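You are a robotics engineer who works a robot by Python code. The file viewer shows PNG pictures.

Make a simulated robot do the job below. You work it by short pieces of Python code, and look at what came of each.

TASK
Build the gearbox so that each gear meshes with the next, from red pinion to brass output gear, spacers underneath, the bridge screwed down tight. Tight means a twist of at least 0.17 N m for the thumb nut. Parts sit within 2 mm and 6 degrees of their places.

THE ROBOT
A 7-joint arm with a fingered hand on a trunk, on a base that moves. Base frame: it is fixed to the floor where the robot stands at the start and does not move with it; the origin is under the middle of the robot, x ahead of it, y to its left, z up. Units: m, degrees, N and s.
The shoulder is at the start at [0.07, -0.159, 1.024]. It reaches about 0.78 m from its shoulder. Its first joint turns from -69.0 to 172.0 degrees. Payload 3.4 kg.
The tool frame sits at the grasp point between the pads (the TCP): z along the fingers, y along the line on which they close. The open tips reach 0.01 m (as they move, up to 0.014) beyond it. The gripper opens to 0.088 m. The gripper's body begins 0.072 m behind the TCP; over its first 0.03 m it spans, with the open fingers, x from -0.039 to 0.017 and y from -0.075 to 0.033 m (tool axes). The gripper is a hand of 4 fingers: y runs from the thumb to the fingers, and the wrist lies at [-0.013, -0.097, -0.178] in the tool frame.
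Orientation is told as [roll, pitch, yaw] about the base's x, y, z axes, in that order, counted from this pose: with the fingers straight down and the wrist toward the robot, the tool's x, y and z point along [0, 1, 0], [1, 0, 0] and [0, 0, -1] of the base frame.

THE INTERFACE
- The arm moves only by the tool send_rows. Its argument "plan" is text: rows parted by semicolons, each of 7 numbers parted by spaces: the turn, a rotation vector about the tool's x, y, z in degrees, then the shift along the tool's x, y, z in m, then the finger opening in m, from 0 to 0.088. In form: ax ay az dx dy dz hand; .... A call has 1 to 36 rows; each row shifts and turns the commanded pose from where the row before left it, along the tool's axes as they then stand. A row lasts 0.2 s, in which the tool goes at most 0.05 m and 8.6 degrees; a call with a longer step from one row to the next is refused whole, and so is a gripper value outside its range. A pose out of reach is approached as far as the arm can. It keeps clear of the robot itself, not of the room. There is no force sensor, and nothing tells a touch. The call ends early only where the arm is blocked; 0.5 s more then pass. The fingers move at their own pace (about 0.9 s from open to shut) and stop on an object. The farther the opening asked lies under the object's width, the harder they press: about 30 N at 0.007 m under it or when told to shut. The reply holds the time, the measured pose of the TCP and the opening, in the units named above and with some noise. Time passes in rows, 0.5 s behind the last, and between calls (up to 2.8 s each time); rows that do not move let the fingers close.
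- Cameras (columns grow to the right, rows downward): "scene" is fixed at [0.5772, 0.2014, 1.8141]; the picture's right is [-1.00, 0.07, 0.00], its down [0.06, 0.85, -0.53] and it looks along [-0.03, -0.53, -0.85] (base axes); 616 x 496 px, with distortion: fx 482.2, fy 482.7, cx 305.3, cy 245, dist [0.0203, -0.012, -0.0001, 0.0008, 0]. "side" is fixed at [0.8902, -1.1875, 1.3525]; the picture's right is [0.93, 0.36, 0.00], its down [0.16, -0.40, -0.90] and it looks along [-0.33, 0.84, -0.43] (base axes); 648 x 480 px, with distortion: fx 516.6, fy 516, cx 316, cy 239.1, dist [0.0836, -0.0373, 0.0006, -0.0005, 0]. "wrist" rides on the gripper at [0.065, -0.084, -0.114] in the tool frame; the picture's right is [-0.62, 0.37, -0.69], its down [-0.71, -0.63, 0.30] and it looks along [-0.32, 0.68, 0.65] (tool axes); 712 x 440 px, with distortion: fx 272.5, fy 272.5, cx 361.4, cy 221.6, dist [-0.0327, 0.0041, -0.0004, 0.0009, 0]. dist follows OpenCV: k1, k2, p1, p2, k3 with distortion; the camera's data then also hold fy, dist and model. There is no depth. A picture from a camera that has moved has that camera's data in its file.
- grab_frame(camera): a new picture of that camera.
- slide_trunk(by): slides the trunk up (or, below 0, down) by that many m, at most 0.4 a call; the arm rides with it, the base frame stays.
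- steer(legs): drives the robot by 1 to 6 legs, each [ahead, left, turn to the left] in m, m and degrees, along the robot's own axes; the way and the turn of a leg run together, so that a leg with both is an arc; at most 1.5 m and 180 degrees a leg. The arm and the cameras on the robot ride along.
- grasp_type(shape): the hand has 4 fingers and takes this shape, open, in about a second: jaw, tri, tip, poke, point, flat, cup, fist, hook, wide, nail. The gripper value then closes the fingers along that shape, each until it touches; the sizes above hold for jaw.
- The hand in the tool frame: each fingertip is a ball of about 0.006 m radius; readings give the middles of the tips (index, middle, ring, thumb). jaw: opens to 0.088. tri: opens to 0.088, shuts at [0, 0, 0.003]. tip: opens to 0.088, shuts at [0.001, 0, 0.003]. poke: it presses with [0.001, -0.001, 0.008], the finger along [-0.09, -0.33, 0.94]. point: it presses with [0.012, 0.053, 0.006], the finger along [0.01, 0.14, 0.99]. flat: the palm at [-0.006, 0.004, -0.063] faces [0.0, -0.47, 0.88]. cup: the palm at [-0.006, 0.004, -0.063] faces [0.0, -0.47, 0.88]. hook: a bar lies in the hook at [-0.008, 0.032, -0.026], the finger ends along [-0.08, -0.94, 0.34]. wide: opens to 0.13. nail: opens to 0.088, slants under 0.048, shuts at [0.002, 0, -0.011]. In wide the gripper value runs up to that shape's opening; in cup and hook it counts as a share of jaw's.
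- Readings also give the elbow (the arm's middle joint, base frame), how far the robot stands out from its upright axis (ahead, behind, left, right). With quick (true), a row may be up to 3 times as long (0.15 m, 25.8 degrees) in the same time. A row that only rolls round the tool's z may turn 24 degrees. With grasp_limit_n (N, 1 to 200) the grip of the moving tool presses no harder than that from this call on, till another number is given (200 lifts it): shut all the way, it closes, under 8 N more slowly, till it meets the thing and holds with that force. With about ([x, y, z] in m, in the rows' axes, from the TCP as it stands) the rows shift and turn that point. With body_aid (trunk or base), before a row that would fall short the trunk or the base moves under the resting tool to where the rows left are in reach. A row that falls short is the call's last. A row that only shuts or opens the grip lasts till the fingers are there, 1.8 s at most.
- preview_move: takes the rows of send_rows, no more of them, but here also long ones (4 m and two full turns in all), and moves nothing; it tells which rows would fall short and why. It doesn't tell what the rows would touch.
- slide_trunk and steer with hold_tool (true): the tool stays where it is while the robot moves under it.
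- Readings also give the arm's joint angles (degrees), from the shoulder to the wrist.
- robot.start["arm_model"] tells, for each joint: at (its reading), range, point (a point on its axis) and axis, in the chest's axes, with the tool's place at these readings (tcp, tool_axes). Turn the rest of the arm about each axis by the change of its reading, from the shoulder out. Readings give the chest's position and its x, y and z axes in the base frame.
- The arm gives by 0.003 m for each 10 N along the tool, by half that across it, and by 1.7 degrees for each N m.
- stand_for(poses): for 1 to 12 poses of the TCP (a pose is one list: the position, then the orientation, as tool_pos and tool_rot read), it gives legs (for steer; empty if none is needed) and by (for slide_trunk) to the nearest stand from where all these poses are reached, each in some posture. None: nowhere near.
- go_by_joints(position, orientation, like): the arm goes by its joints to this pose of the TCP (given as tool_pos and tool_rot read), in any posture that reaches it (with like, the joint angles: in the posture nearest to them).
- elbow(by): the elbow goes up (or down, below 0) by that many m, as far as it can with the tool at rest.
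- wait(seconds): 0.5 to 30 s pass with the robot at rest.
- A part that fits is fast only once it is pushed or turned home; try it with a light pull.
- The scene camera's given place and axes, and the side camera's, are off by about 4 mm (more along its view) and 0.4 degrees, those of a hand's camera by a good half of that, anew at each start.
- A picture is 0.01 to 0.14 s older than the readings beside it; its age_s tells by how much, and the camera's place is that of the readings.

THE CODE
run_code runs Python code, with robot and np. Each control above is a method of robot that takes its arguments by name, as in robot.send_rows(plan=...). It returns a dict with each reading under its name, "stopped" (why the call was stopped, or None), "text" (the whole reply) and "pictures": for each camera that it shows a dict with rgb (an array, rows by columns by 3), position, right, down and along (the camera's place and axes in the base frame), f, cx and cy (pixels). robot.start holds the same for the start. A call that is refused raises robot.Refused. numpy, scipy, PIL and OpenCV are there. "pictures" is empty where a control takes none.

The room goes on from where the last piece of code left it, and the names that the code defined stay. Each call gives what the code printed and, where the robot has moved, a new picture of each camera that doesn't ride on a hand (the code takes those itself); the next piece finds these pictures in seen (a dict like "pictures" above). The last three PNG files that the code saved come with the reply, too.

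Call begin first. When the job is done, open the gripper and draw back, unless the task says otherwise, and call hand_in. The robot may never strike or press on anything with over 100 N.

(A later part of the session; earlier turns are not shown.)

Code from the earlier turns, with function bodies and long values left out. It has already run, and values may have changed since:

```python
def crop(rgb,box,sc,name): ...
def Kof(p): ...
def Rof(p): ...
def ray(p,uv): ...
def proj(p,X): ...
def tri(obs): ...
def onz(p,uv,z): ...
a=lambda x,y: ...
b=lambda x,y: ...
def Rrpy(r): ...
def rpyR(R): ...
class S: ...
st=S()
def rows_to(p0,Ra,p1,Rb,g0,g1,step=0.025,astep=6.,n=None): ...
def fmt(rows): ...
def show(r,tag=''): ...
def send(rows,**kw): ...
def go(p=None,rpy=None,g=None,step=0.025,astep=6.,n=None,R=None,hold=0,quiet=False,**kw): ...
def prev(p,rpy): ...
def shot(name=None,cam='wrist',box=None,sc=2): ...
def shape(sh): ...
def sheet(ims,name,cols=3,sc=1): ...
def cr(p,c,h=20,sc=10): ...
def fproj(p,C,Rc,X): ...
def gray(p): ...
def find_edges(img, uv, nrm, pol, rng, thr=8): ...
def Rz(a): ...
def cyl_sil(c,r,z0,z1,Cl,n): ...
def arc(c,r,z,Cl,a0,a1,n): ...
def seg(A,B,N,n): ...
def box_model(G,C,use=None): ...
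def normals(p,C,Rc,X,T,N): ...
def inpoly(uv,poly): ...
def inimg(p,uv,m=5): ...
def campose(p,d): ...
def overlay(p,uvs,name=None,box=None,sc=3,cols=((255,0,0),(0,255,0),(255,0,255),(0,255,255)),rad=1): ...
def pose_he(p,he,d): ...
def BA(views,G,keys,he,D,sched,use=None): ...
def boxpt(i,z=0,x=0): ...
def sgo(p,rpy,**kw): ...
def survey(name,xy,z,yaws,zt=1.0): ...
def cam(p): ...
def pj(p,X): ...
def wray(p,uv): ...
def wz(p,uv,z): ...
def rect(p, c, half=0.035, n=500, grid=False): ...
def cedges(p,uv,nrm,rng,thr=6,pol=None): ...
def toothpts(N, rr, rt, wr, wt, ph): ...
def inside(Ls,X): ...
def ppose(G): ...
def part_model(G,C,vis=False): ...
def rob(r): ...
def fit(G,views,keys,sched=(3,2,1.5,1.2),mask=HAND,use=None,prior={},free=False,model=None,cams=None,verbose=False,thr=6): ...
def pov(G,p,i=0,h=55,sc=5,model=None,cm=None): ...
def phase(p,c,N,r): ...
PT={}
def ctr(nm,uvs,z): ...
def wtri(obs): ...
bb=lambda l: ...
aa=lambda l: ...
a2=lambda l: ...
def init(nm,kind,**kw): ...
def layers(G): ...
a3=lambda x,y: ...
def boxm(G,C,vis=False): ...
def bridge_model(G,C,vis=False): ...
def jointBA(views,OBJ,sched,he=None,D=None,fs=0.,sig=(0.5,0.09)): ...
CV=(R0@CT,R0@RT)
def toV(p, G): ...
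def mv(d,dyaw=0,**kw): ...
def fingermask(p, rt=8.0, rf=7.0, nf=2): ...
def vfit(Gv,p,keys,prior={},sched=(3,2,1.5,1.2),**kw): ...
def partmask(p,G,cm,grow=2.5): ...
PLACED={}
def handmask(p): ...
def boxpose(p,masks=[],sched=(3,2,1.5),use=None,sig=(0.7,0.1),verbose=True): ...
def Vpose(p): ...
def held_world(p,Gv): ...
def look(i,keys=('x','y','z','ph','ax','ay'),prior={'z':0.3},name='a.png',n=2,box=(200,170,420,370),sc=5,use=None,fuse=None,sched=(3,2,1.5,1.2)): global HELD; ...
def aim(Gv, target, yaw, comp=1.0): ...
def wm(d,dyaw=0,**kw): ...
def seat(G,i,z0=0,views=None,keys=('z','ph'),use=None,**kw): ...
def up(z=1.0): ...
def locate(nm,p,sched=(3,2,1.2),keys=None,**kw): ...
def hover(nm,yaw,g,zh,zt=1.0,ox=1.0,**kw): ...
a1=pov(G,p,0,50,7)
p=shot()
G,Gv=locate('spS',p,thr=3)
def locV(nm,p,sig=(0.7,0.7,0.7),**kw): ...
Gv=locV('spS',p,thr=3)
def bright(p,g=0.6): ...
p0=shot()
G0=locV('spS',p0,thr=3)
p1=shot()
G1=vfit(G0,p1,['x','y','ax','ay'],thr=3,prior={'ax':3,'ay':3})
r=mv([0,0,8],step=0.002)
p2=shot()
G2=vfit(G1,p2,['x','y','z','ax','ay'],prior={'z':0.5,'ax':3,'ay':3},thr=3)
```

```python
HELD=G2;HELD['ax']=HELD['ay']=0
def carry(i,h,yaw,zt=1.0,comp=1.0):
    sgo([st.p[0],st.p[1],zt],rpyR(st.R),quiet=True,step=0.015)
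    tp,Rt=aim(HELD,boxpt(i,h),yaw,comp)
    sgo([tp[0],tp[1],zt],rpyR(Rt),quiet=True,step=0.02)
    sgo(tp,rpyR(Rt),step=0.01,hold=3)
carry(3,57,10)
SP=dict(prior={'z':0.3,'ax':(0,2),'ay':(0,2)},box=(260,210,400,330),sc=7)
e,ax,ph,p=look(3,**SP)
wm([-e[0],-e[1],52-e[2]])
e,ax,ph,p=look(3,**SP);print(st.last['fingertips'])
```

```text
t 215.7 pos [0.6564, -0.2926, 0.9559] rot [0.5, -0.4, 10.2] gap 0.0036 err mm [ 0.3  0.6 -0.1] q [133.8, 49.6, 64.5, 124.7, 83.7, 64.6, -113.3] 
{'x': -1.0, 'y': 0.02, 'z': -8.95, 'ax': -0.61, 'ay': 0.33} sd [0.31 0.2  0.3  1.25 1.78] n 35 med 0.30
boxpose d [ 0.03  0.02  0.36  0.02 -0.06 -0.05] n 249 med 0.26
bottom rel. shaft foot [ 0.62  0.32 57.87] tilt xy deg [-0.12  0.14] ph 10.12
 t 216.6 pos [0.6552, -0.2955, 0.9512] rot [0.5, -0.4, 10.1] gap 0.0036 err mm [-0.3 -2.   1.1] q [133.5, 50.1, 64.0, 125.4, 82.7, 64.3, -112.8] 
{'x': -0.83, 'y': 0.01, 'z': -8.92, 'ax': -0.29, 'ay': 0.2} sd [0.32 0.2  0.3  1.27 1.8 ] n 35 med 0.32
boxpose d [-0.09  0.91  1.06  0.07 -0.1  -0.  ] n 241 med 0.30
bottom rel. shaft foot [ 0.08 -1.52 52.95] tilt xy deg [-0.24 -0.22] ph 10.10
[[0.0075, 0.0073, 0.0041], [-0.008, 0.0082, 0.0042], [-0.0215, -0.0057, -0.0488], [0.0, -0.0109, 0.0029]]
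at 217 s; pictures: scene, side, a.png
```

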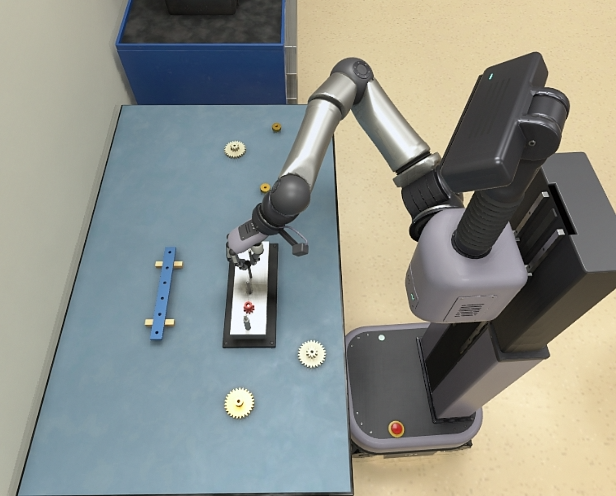

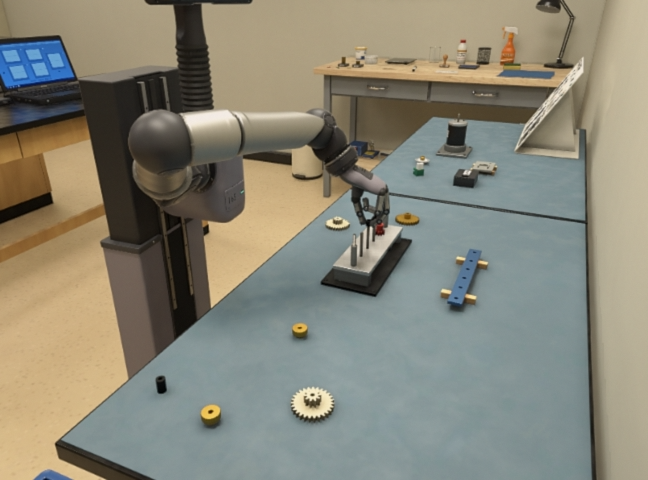

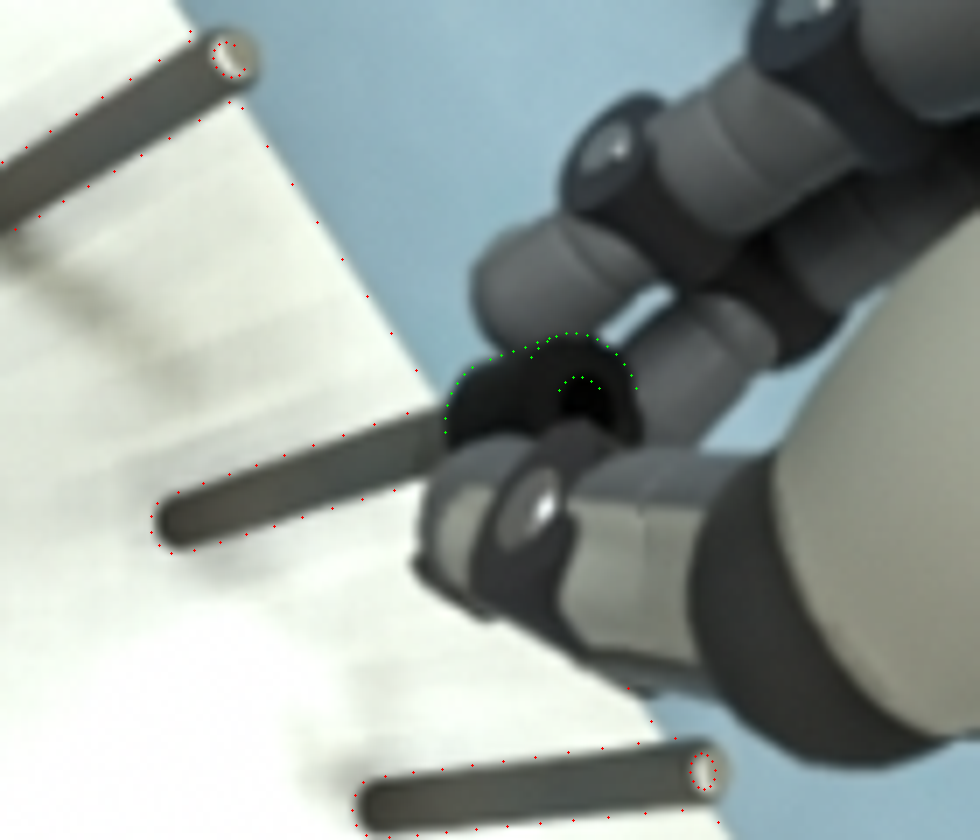

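```python
import io,contextlib
def qlook(i,**kw):
    with contextlib.redirect_stdout(io.StringIO()): e,ax,ph,p=look(i,**kw)
    print('  e',np.round(e,2),'tilt',np.round(np.degrees(ax[:2]),1),'ph %.1f'%ph,'| inhand',np.round([HELD[k] for k in('x','y','z','ax','ay')],2),'gap',st.last['finger_gap'])
    return e,ax,ph,p
def servo(i,h,tol=0.35,nmax=6,gain=0.8,ztol=0.7,**kw):
    for k in range(nmax):
        e,ax,ph,p=qlook(i,**kw)
        if np.hypot(e[0],e[1])<tol and abs(e[2]-h)<ztol: break
        wm([-gain*e[0],-gain*e[1],gain*(h-e[2])],quiet=True)
    else: e,ax,ph,p=qlook(i,**kw)
    return e,ax,ph,p
e,ax,ph,p=servo(3,51.3,**SP)
if np.hypot(e[0],e[1])<0.6:
    wm([0,0,-4.5],step=0.001);e,ax,ph,p=qlook(3,**dict(SP,prior={'z':1.0,'ax':(0,3),'ay':(0,3)}))
```

```text
e [ 0.06 -1.5  52.97] tilt [-0.5 -0.5] ph 10.1 | inhand [-0.86  0.05 -8.89 -0.11 -0.12] gap 0.0036
  e [-0.27 -0.07 51.85] tilt [-0.4 -0.3] ph 10.1 | inhand [-0.93  0.02 -8.86 -0.15 -0.06] gap 0.0036
 t 218.8 pos [0.6555, -0.2932, 0.9458] rot [0.4, -0.4, 10.1] gap 0.0036 err mm [ 0.1 -0.9  1.5] q [132.9, 49.8, 63.5, 125.7, 81.8, 63.8, -111.9] 
  e [-0.84  0.28 47.33] tilt [-0.3 -0.2] ph 10.1 | inhand [-1.29  0.22 -8.68 -0.26  0.15] gap 0.0036
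at 219 s; pictures: scene, side, a.png
```

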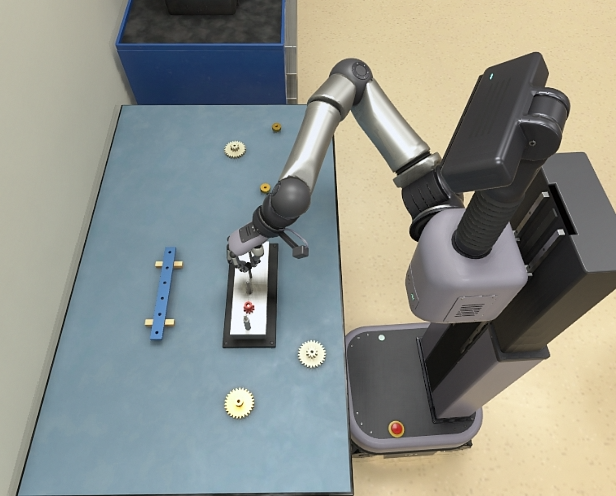

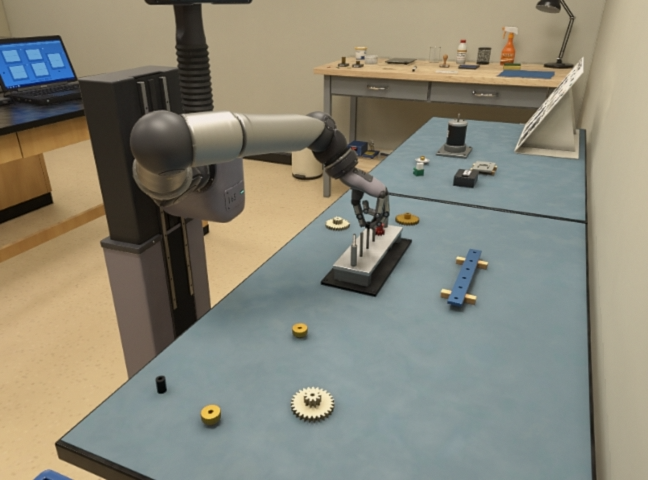

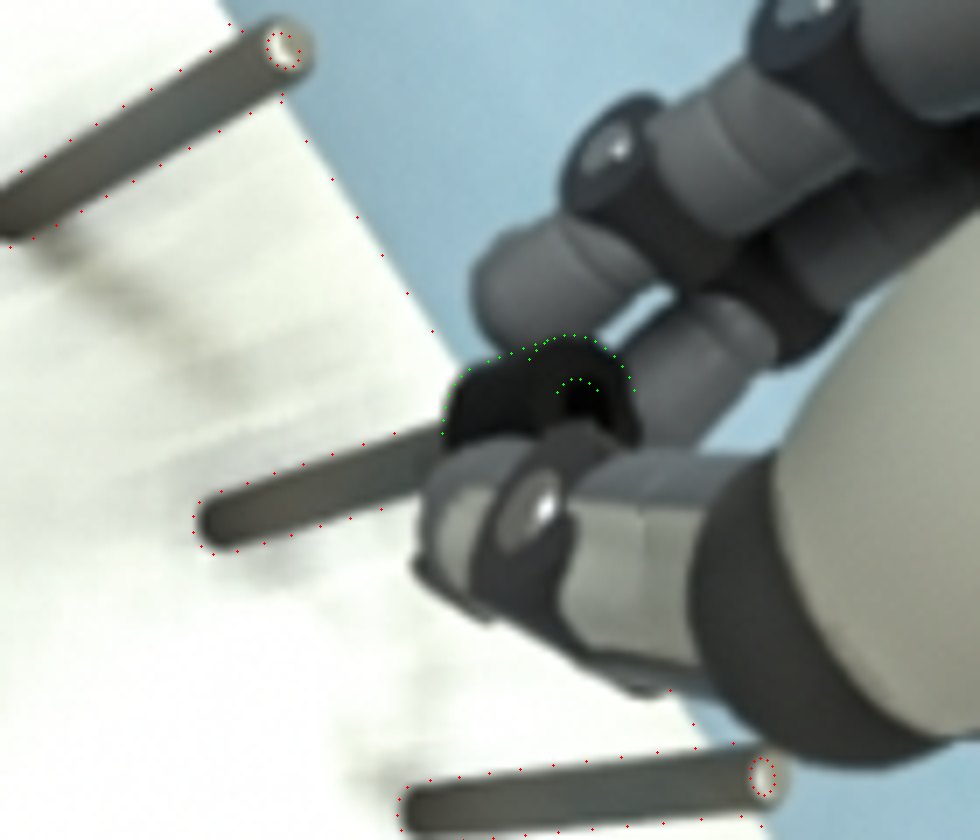

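```python
def slide(i,e,hs,lat=0.5,maxshift=1.5,**kw):
    z0=HELD['z']
    for h in hs:
        wm([-lat*e[0],-lat*e[1],h-e[2]],step=0.0015,quiet=True);e,ax,ph,p=qlook(i,**kw)
        if HELD['z']-z0>maxshift or abs(e[2]-h)>2.5: print('shifted');break
    return e,ax,ph,p
SP2=dict(SP,prior={'z':0.5,'ax':(0,2),'ay':(0,2)})
e,ax,ph,p=slide(3,e,[42,34,24,14],**SP2)
crop(p['rgb'],(200,130,560,420),3,'b.png')
```

```text
e [-0.76  0.26 42.22] tilt [-0.5  0.9] ph 10.1 | inhand [-1.52  0.08 -8.62 -1.45  0.06] gap 0.0036
  e [-0.72  0.21 33.85] tilt [-0.2  1.2] ph 10.1 | inhand [-2.48  0.2  -8.57 -1.62  0.56] gap 0.0036
  e [-0.81  0.3  24.23] tilt [0.  1.1] ph 10.1 | inhand [-1.89  0.39 -8.54 -1.52  0.71] gap 0.0035
  e [-0.64  0.39 13.92] tilt [-0.3  0.3] ph 10.1 | inhand [-2.79 -0.08 -8.49 -0.89  0.28] gap 0.004
at 226 s; pictures: scene, side, a.png, b.png
```

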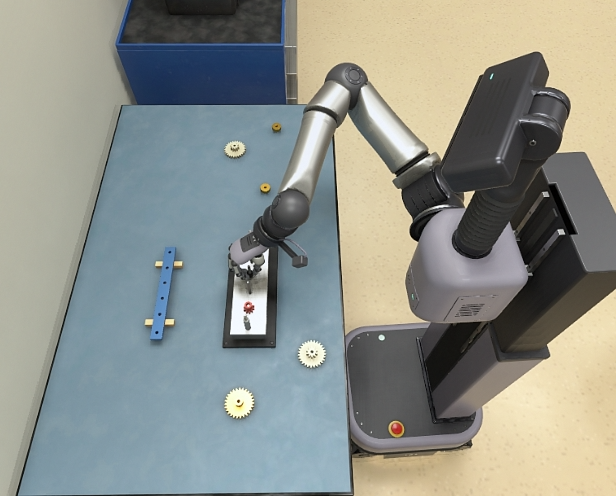

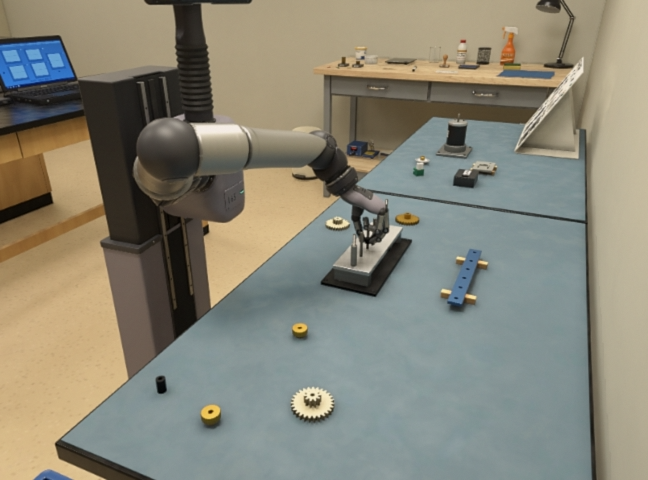

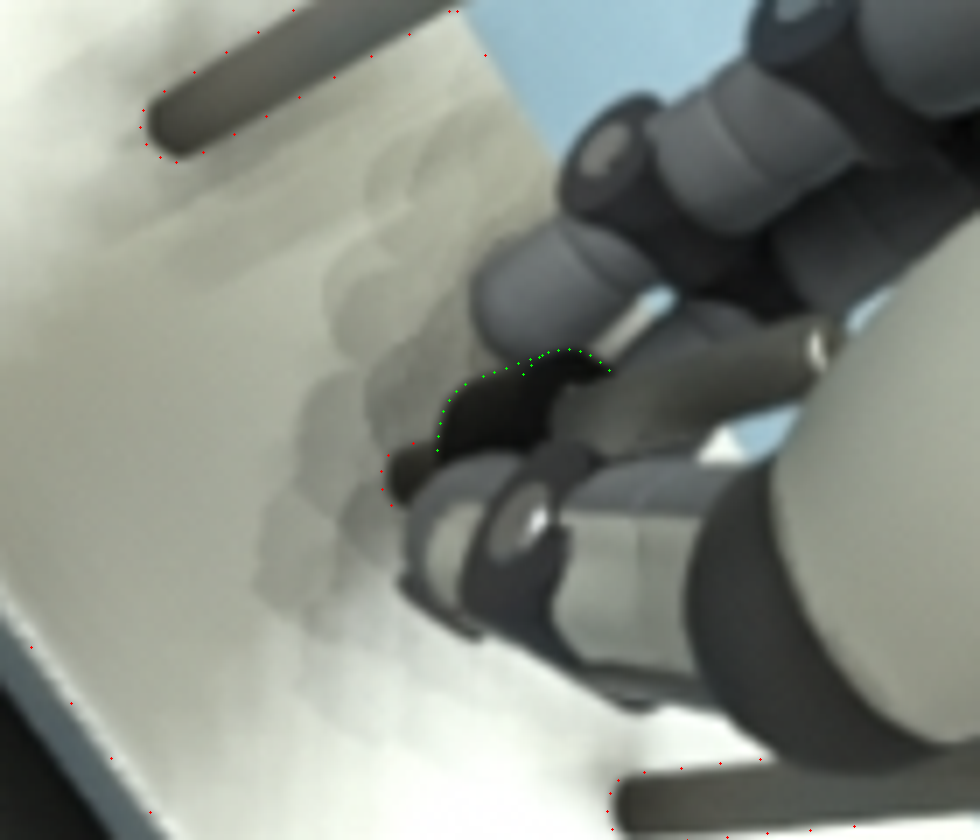

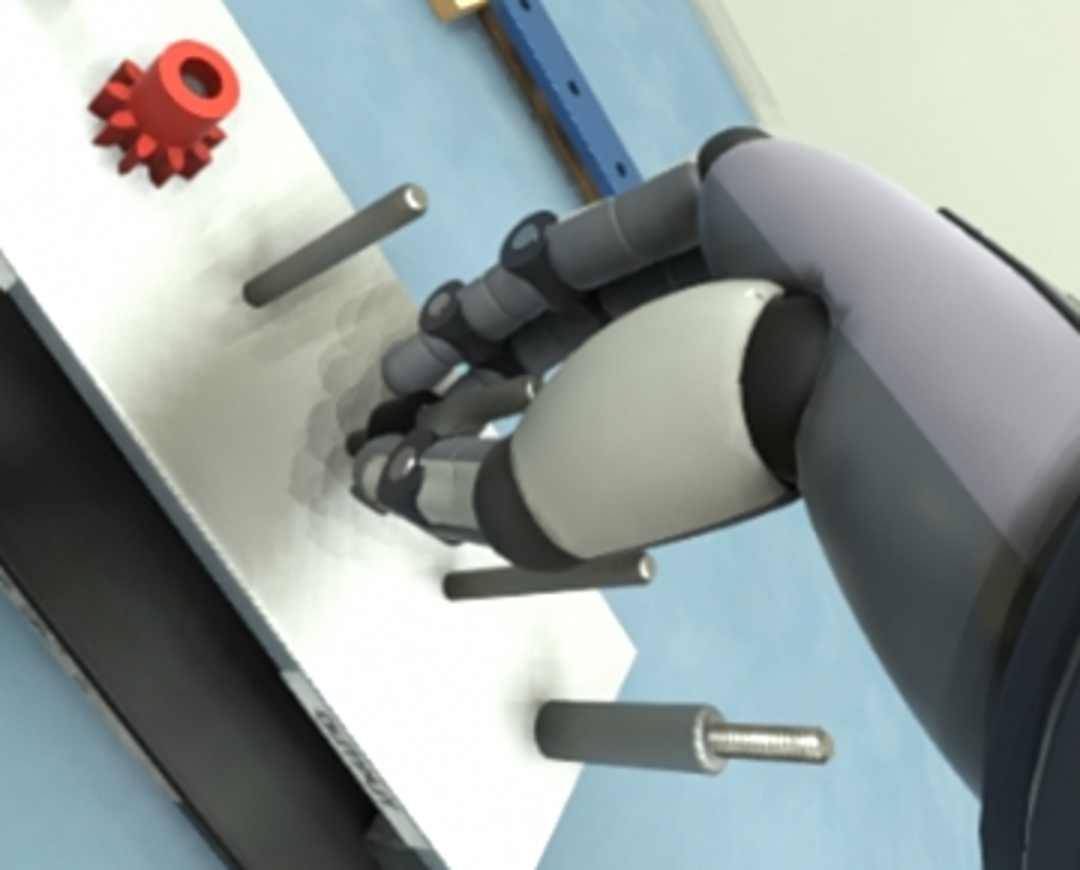

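```python
wm([-1.5,-0.3,-12.3],step=0.0015);e,ax,ph,p=qlook(3,**SP2)
go(g=0.012,hold=1,quiet=True);go(g=0.022,hold=1,quiet=True)
wm([0,0,62],step=0.008);pa=shot();HELD=None
G=seat(PT['spS'],3,0,[pa],keys=('z',),thr=3);PLACED['spS']={k:v for k,v in G.items() if k[0]!='_'}
sheet([pov(G,pa,0,60,6)],'a.png',1)
```

```text
t 227.9 pos [0.6557, -0.2933, 0.9003] rot [0.1, -0.2, 10.1] gap 0.0044 err mm [ 0.2 -0.2  2. ] q [128.7, 49.2, 59.4, 128.2, 72.9, 60.5, -106.2] 
  e [-0.95  0.37  2.42] tilt [-0.2  1. ] ph 10.1 | inhand [-1.55  0.18 -8.43 -1.18  0.35] gap 0.0044
 t 232.5 pos [0.6551, -0.2933, 0.9615] rot [0.2, -0.2, 10.1] gap 0.023 err mm [-0.4 -0.2  1.2] q [135.3, 49.2, 63.9, 124.4, 85.2, 64.7, -113.8] 
boxpose d [ 0.22  0.15  0.26  0.04 -0.08  0.01] n 237 med 0.26
{'z': 890.93} sd [0.18] n 62 med 0.26
at 233 s; pictures: scene, side, a.png
```

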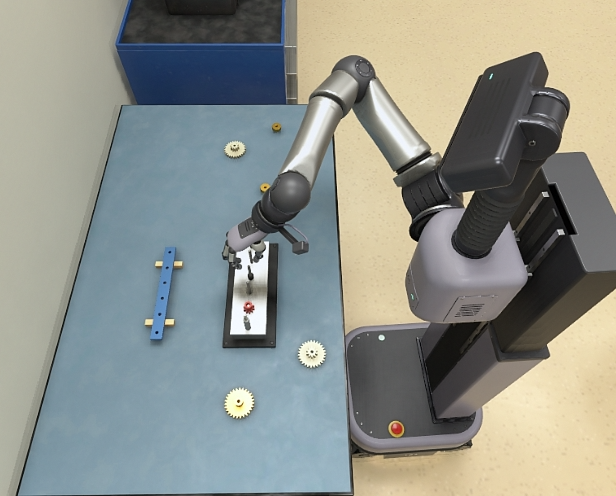

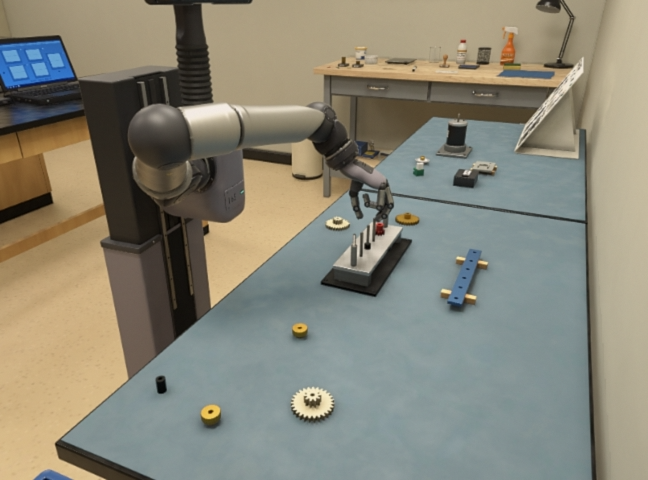

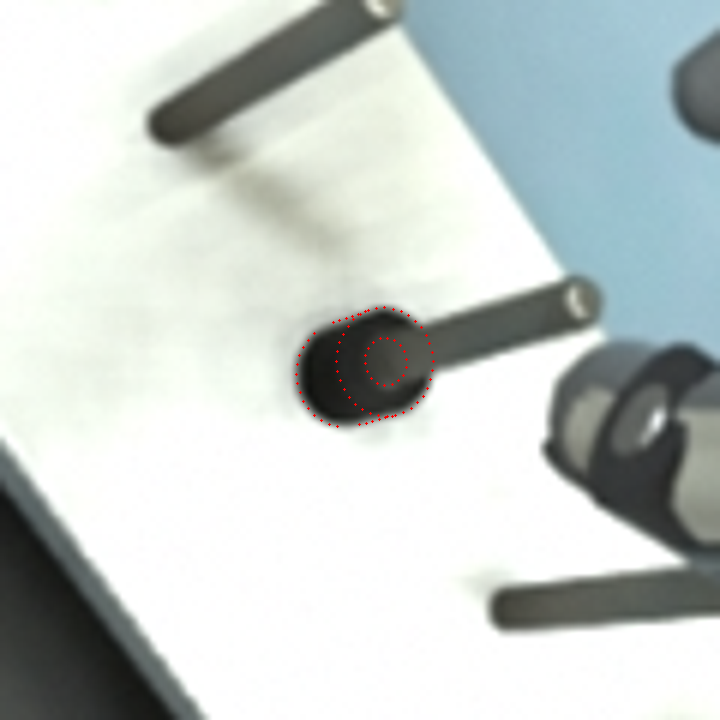

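```python
up();sgo([0.62,-0.55,1.0],[0,0,-45],quiet=True)
p,G,Gv=hover('spL',-75,0.03,0.895,ox=0.3,thr=3);print(st.last['elbow'])
Gv=locV('spL',p,thr=3)
a1=pov(Gv,bright(p),0,50,7,cm=CV)
mv([Gv['x']-0.3,Gv['y'],Gv['z']+14.5],step=0.006);p=shot();Gv=locV('spL',p,thr=3);print(st.last['fingertips'],st.last['elbow'])
sheet([a1,pov(Gv,bright(p),0,50,7,cm=CV)],'a.png',2)
```

```text
t 241.4 pos [0.4915, -0.7369, 0.8957] rot [0.2, 0.0, -74.9] gap 0.0299 err mm [0.6 0.5 0.7] q [114.1, 117.8, 83.7, 123.5, 51.8, 99.4, -108.4] 
{'x': 490.35, 'y': -738.22} sd [0.07 0.08] n 63 med 0.19
in V {'x': 0.89, 'y': -2.94, 'z': -43.84}
[0.1753, -0.6449, 0.9801]
{'x': 0.96, 'y': -2.93, 'z': -43.93} sd [0.29 0.21 0.47] n 65 med 0.21
 t 242.9 pos [0.4879, -0.7362, 0.8644] rot [0.2, 0.0, -75.0] gap 0.0299 err mm [-0.3  2.6 -1.2] q [112.6, 120.3, 79.2, 124.5, 49.2, 94.7, -106.3] 
{'x': 0.79, 'y': 0.79, 'z': -13.97} sd [0.29 0.22 0.4 ] n 78 med 0.30
[[0.0068, 0.0214, 0.0028], [-0.0069, 0.021, 0.0031], [-0.0206, -0.007, -0.0461], [0.0001, -0.0217, 0.002]] [0.1659, -0.6408, 0.9773]
at 243 s; pictures: scene, side, a.png
```

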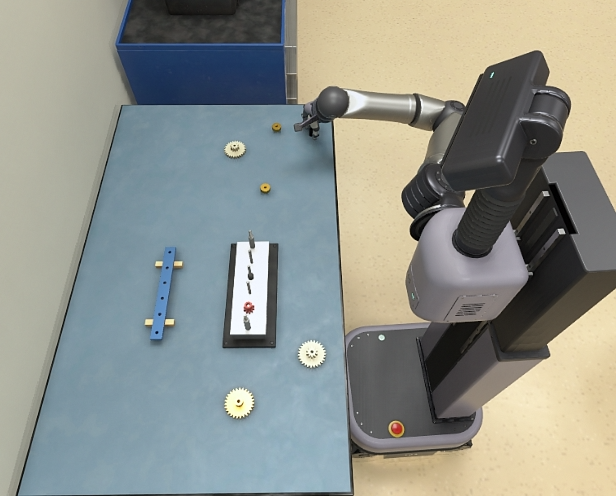

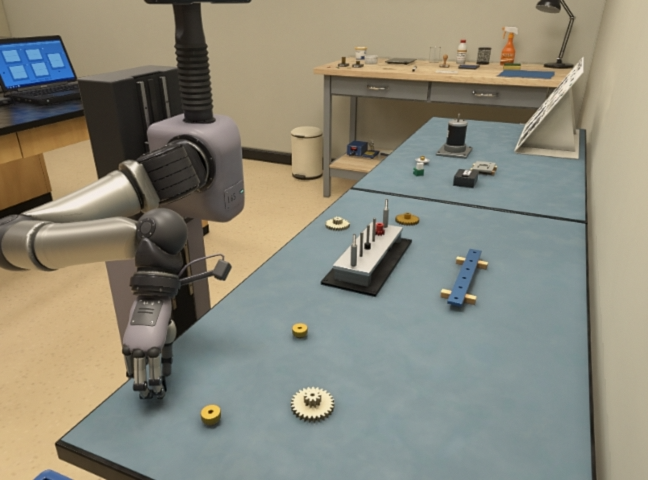

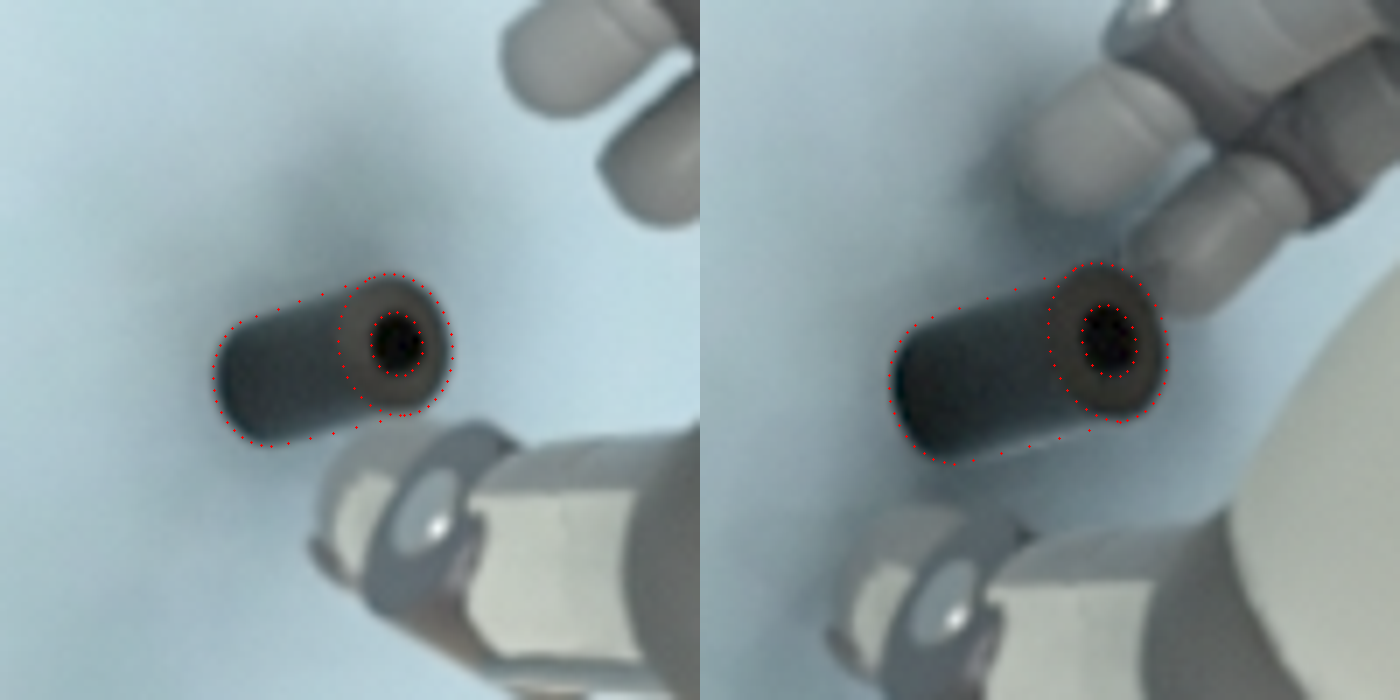

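```python
mv([Gv['x']-0.2,Gv['y']*0.8,0],step=0.002,quiet=True)
go(g=0.02,hold=2,quiet=True);p0=shot();G0=locV('spL',p0,thr=3)
r=go(g=0.0,grasp_limit_n=2,hold=6);print(r['fingertips']);p1=shot()
G1=vfit(G0,p1,['x','y','ax','ay'],thr=3,prior={'ax':3,'ay':3})
r=mv([0,0,8],step=0.002);print(r['fingertips']);p2=shot()
G2=vfit(G1,p2,['x','y','z','ax','ay'],prior={'z':0.5,'ax':3,'ay':3},thr=3)
sheet([pov(G0,bright(p0),0,35,8,cm=CV),pov(G1,bright(p1),0,35,8,cm=CV),pov(G2,bright(p2),0,35,8,cm=CV)],'a.png',3)
```

```text
{'x': -0.18, 'y': 0.2, 'z': -14.07} sd [0.34 0.22 0.44] n 56 med 0.27
 t 246.8 pos [0.4903, -0.7377, 0.8655] rot [0.2, 0.0, -75.0] gap 0.0046 err mm [ 1.3  1.5 -0.1] q [112.6, 120.1, 79.2, 124.2, 49.2, 94.6, -106.4] 
[[0.0067, 0.0081, 0.0049], [-0.0081, 0.0089, 0.0032], [-0.0209, -0.0061, -0.0489], [0.0001, -0.0103, 0.0032]]
{'x': 0.36, 'y': -0.58, 'ax': -2.58, 'ay': 0.13} sd [0.34 0.15 0.63 1.25] n 41 med 0.20
 t 248.1 pos [0.4902, -0.7377, 0.8735] rot [0.2, 0.0, -75.0] gap 0.0046 err mm [ 1.2  1.5 -0.1] q [113.0, 119.5, 80.3, 124.0, 49.9, 95.7, -106.9] 
[[0.0067, 0.0081, 0.0049], [-0.0081, 0.0089, 0.0032], [-0.0209, -0.0061, -0.0489], [0.0001, -0.0103, 0.0032]]
{'x': 0.18, 'y': -0.61, 'z': -14.01, 'ax': -2.93, 'ay': 0.39} sd [0.47 0.27 0.49 0.7  1.32] n 41 med 0.23
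at 248 s; pictures: scene, side, a.png
```

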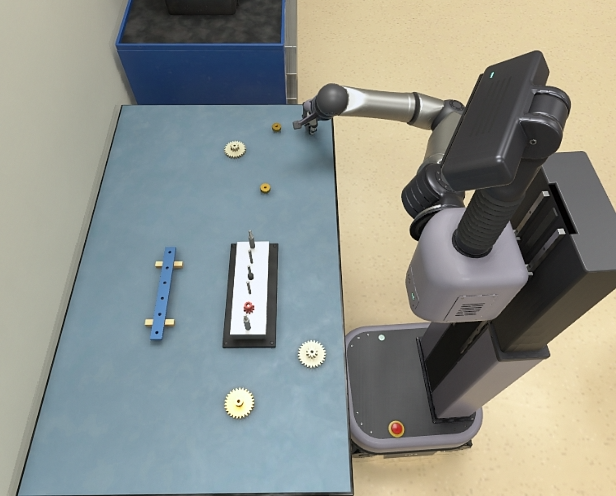

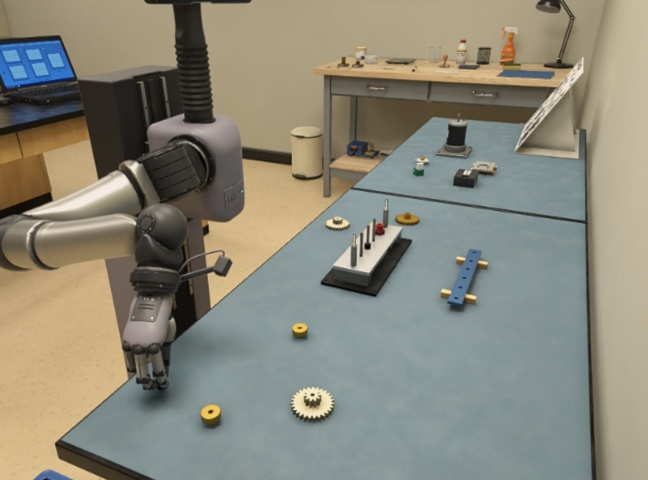

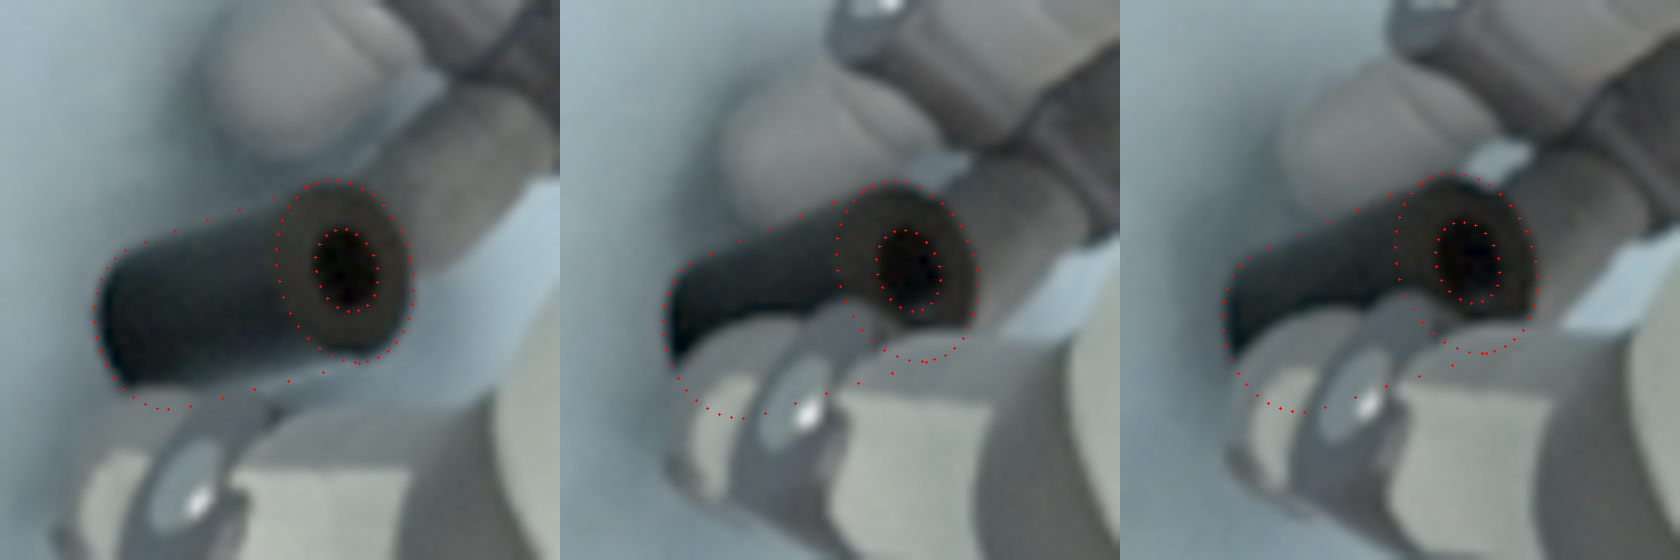

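```python
HELD=G2
sgo([st.p[0],st.p[1],0.93],rpyR(st.R),quiet=True,step=0.01)
sgo([0.62,-0.55,1.0],[0,0,-40],quiet=True,step=0.02)
carry(4,58,16)
SP=dict(prior={'z':0.3,'ax':2,'ay':(0,2)},box=(260,210,400,330),sc=7)
e,ax,ph,p=qlook(4,**SP)
e,ax,ph,p=servo(4,52,**SP);print(st.last['fingertips'])
```

```text
t 258.6 pos [0.6539, -0.3304, 0.9616] rot [3.1, -0.7, 16.1] gap 0.0047 err mm [ 1.3  0.1 -0.4] q [110.9, 63.4, 90.0, 125.4, 82.5, 72.3, -129.7] 
  e [ 0.39 -0.15 59.32] tilt [ 0.2 -0.2] ph 16.0 | inhand [  0.32  -0.62 -13.99  -2.82   0.82] gap 0.0047
  e [ 0.4  -0.14 59.3 ] tilt [ 0.2 -0.3] ph 16.0 | inhand [  0.3   -0.61 -13.97  -2.77   0.81] gap 0.0047
  e [ 0.83  0.06 53.52] tilt [ 0.1 -0.3] ph 16.0 | inhand [  0.29  -0.59 -13.94  -2.78   0.75] gap 0.0047
  e [-0.56  0.14 51.99] tilt [-0.  -0.3] ph 16.0 | inhand [  0.35  -0.62 -13.93  -2.86   0.61] gap 0.0047
  e [-0.35  0.18 52.21] tilt [ 0.  -0.1] ph 16.1 | inhand [  0.34  -0.63 -13.91  -3.03   0.64] gap 0.0047
  e [-0.4   0.15 51.88] tilt [ 1.3 -0.1] ph 16.1 | inhand [  0.01  -0.55 -13.87  -2.64   1.98] gap 0.0047
  e [-0.47  0.18 51.87] tilt [ 1.5 -0.1] ph 16.1 | inhand [ -0.04  -0.56 -13.83  -2.63   2.11] gap 0.0047
  e [ 0.01 -0.15 52.58] tilt [ 2.7 -2. ] ph 16.1 | inhand [ -0.42   0.18 -13.73  -0.5    2.66] gap 0.0047
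[[0.0067, 0.0081, 0.0049], [-0.0081, 0.0089, 0.0032], [-0.0209, -0.0061, -0.0489], [0.0001, -0.0103, 0.0032]]
at 263 s; pictures: scene, side, a.png
```

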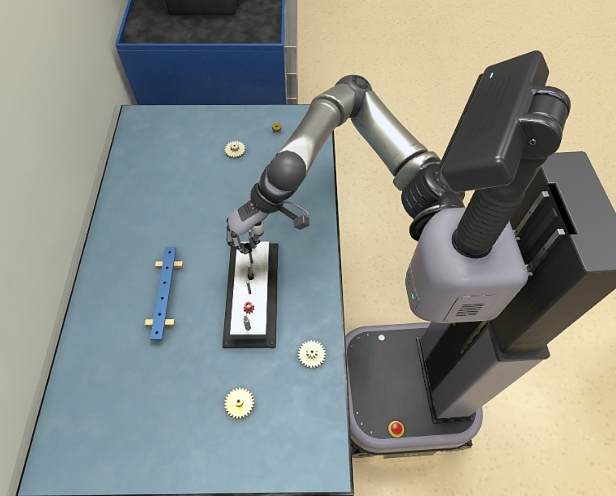

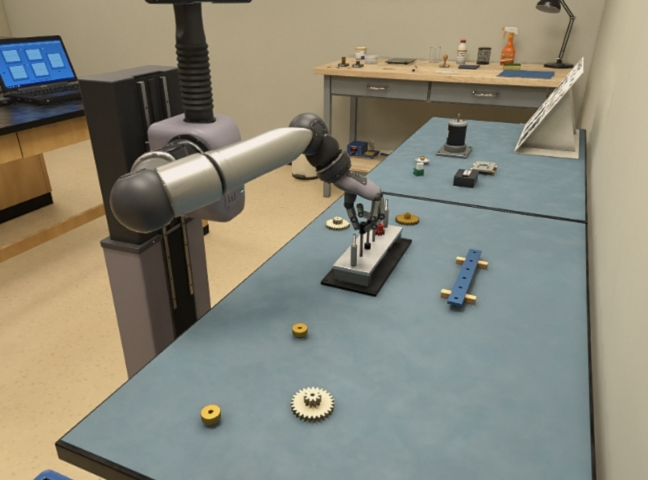

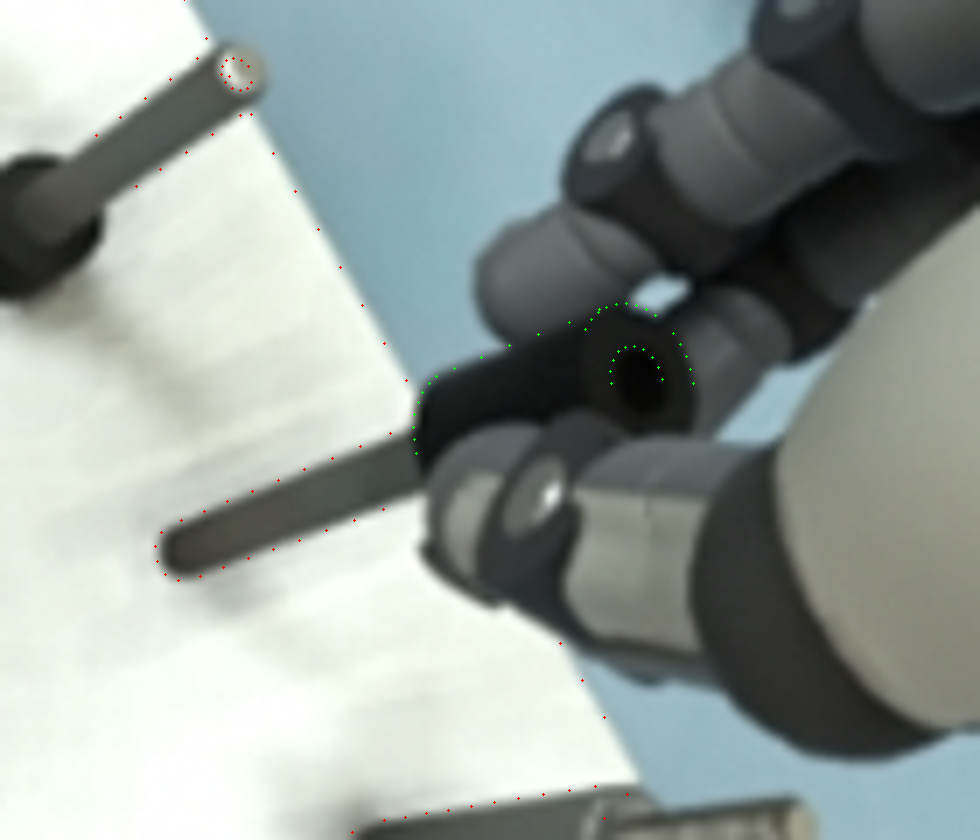

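```python
SP2=dict(SP,prior={'z':0.7,'ax':3,'ay':3})
wm([-0.4,0.3,-4.5],step=0.001);e,ax,ph,p=qlook(4,**SP2)
```

```text
t 264.5 pos [0.6524, -0.3303, 0.9511] rot [3.0, -0.6, 16.1] gap 0.005 err mm [-0.2  0.3  0.6] q [109.9, 64.1, 88.8, 126.5, 80.7, 71.0, -129.0] 
  e [-1.28  0.29 47.82] tilt [ 3.7 -3.8] ph 16.1 | inhand [ -0.54   0.52 -13.6    1.53   3.13] gap 0.005
at 265 s; pictures: scene, side, a.png
```

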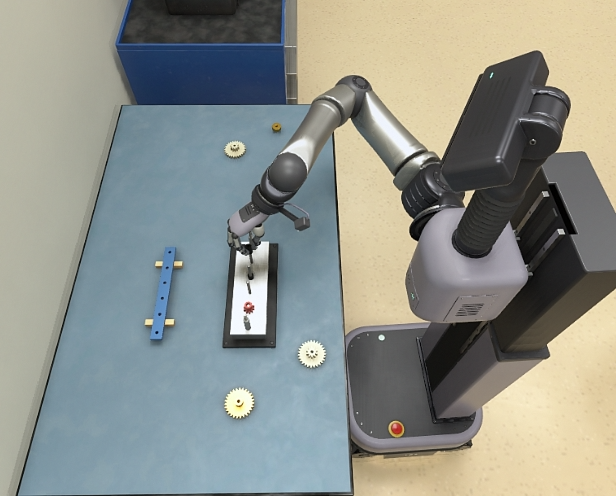

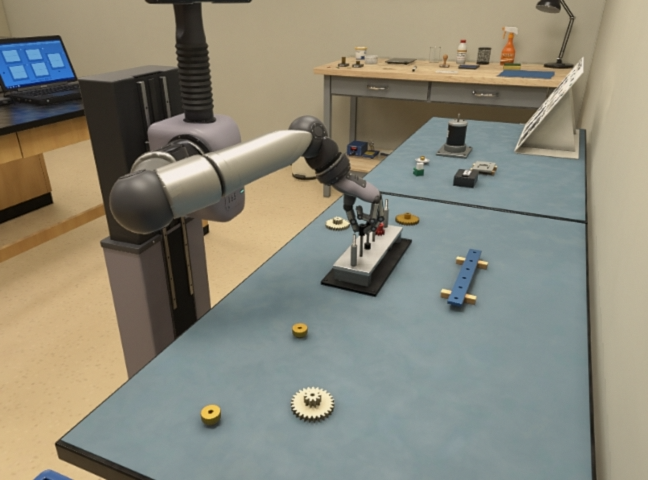

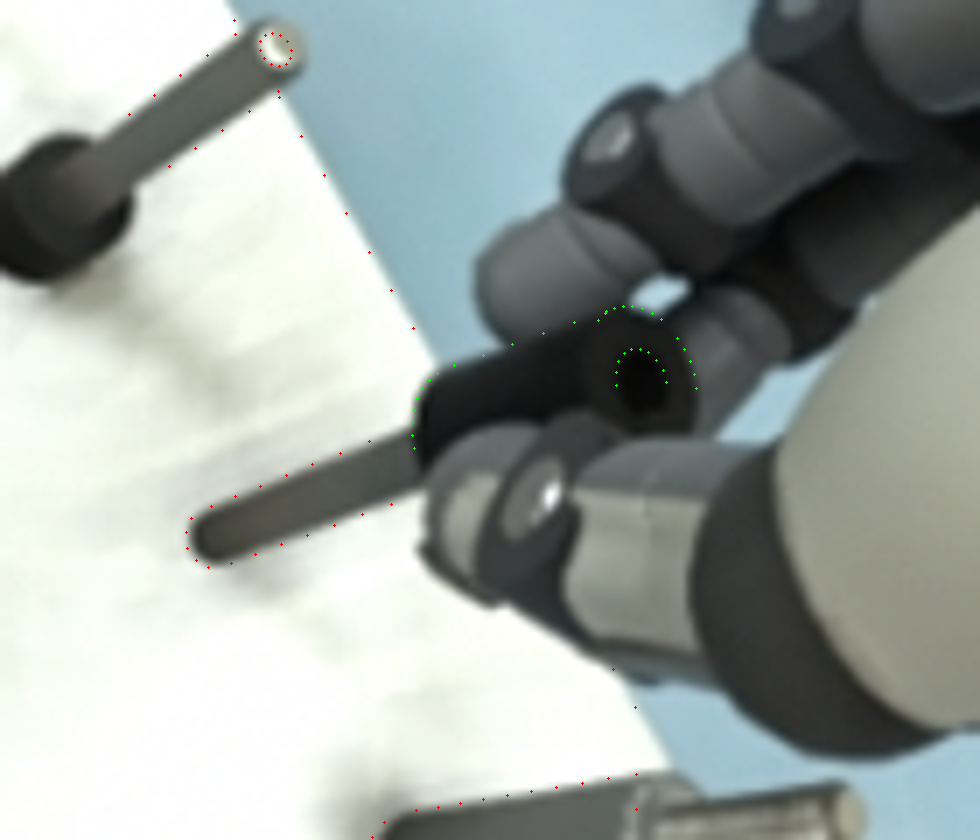

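```python
wm([0,0.5,-4],step=0.001);e,ax,ph,p=qlook(4,**SP2)
if HELD['z']<-12.5:
    e,ax,ph,p=slide(4,e,[38,30],lat=0,**SP2)
```

```text
t 266.0 pos [0.6512, -0.3297, 0.9479] rot [3.0, -0.6, 16.1] gap 0.0051 err mm [-1.4  0.4  1.4] q [109.6, 64.1, 88.5, 126.7, 80.2, 70.6, -128.7] 
  e [-1.31  0.31 44.49] tilt [ 2.9 -1.6] ph 16.1 | inhand [ -0.58   0.04 -13.6   -0.8    3.  ] gap 0.0051
  e [-1.39  0.35 37.85] tilt [ 1.4 -0.6] ph 16.0 | inhand [ -0.59  -0.29 -13.6   -2.14   1.88] gap 0.0051
  e [-0.97  0.12 29.63] tilt [-0.1  0.7] ph 16.0 | inhand [ -0.46  -0.67 -13.58  -3.82   0.81] gap 0.0051
at 269 s; pictures: scene, side, a.png
```

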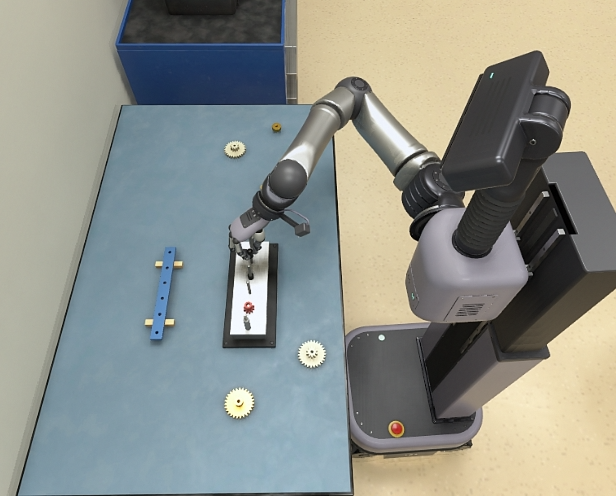

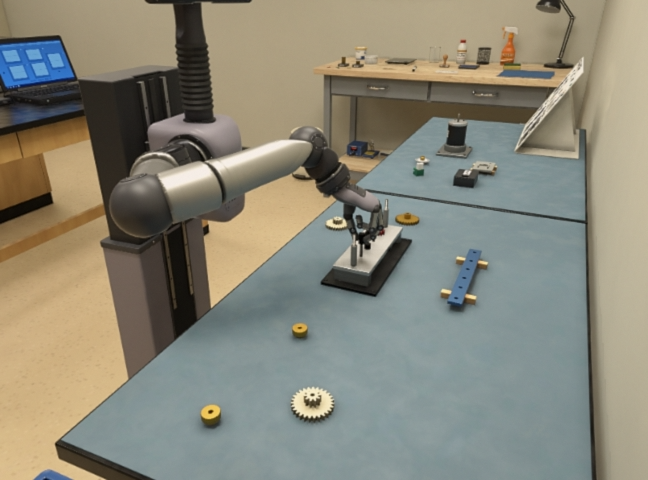

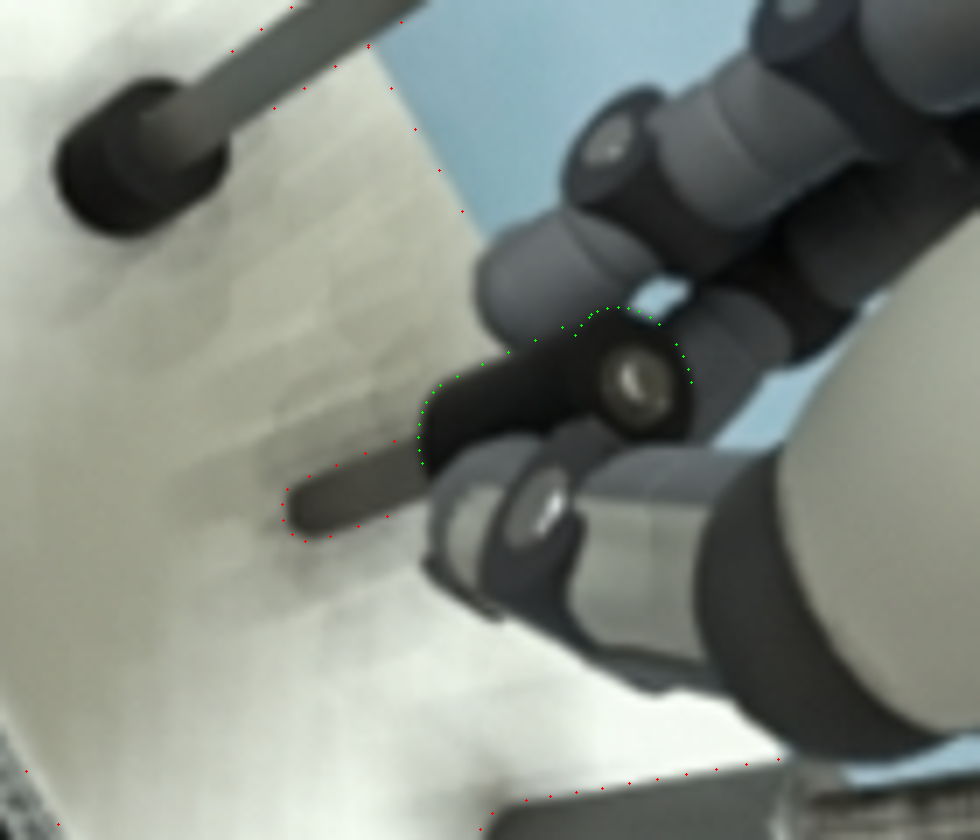

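```python
e,ax,ph,p=slide(4,e,[20,10,2],lat=0,**SP2);crop(p['rgb'],(200,130,560,420),3,'b.png')
go(g=0.012,hold=1,quiet=True);go(g=0.022,hold=1,quiet=True)
wm([0,0,62],step=0.008);pa=shot();HELD=None
G=seat(PT['spL'],4,0,[pa],keys=('z',),thr=3);PLACED['spL']={k:v for k,v in G.items() if k[0]!='_'}
sheet([pov(G,pa,0,70,6)],'a.png',1)
```

```text
e [-1.12  0.14 20.55] tilt [-0.5  0.9] ph 16.0 | inhand [ -0.67  -0.57 -13.55  -4.12   0.45] gap 0.0051
  e [-0.38 -0.09 10.85] tilt [-0.7  0.8] ph 16.1 | inhand [  0.09  -0.38 -13.46  -4.08   0.23] gap 0.0077
  e [-0.44  0.12  1.32] tilt [-0.9  0.7] ph 16.1 | inhand [ -0.65  -0.35 -13.43  -4.03   0.07] gap 0.0044
 t 279.6 pos [0.6543, -0.3301, 0.9652] rot [3.0, -0.5, 16.2] gap 0.0214 err mm [1.7 0.  0.1] q [111.0, 63.1, 90.5, 125.0, 82.8, 72.8, -129.9] 
boxpose d [-0.66  0.35 -0.35  0.09 -0.01 -0.07] n 228 med 0.30
{'z': 890.62} sd [0.21] n 53 med 0.30
at 280 s; pictures: scene, side, b.png, a.png
```

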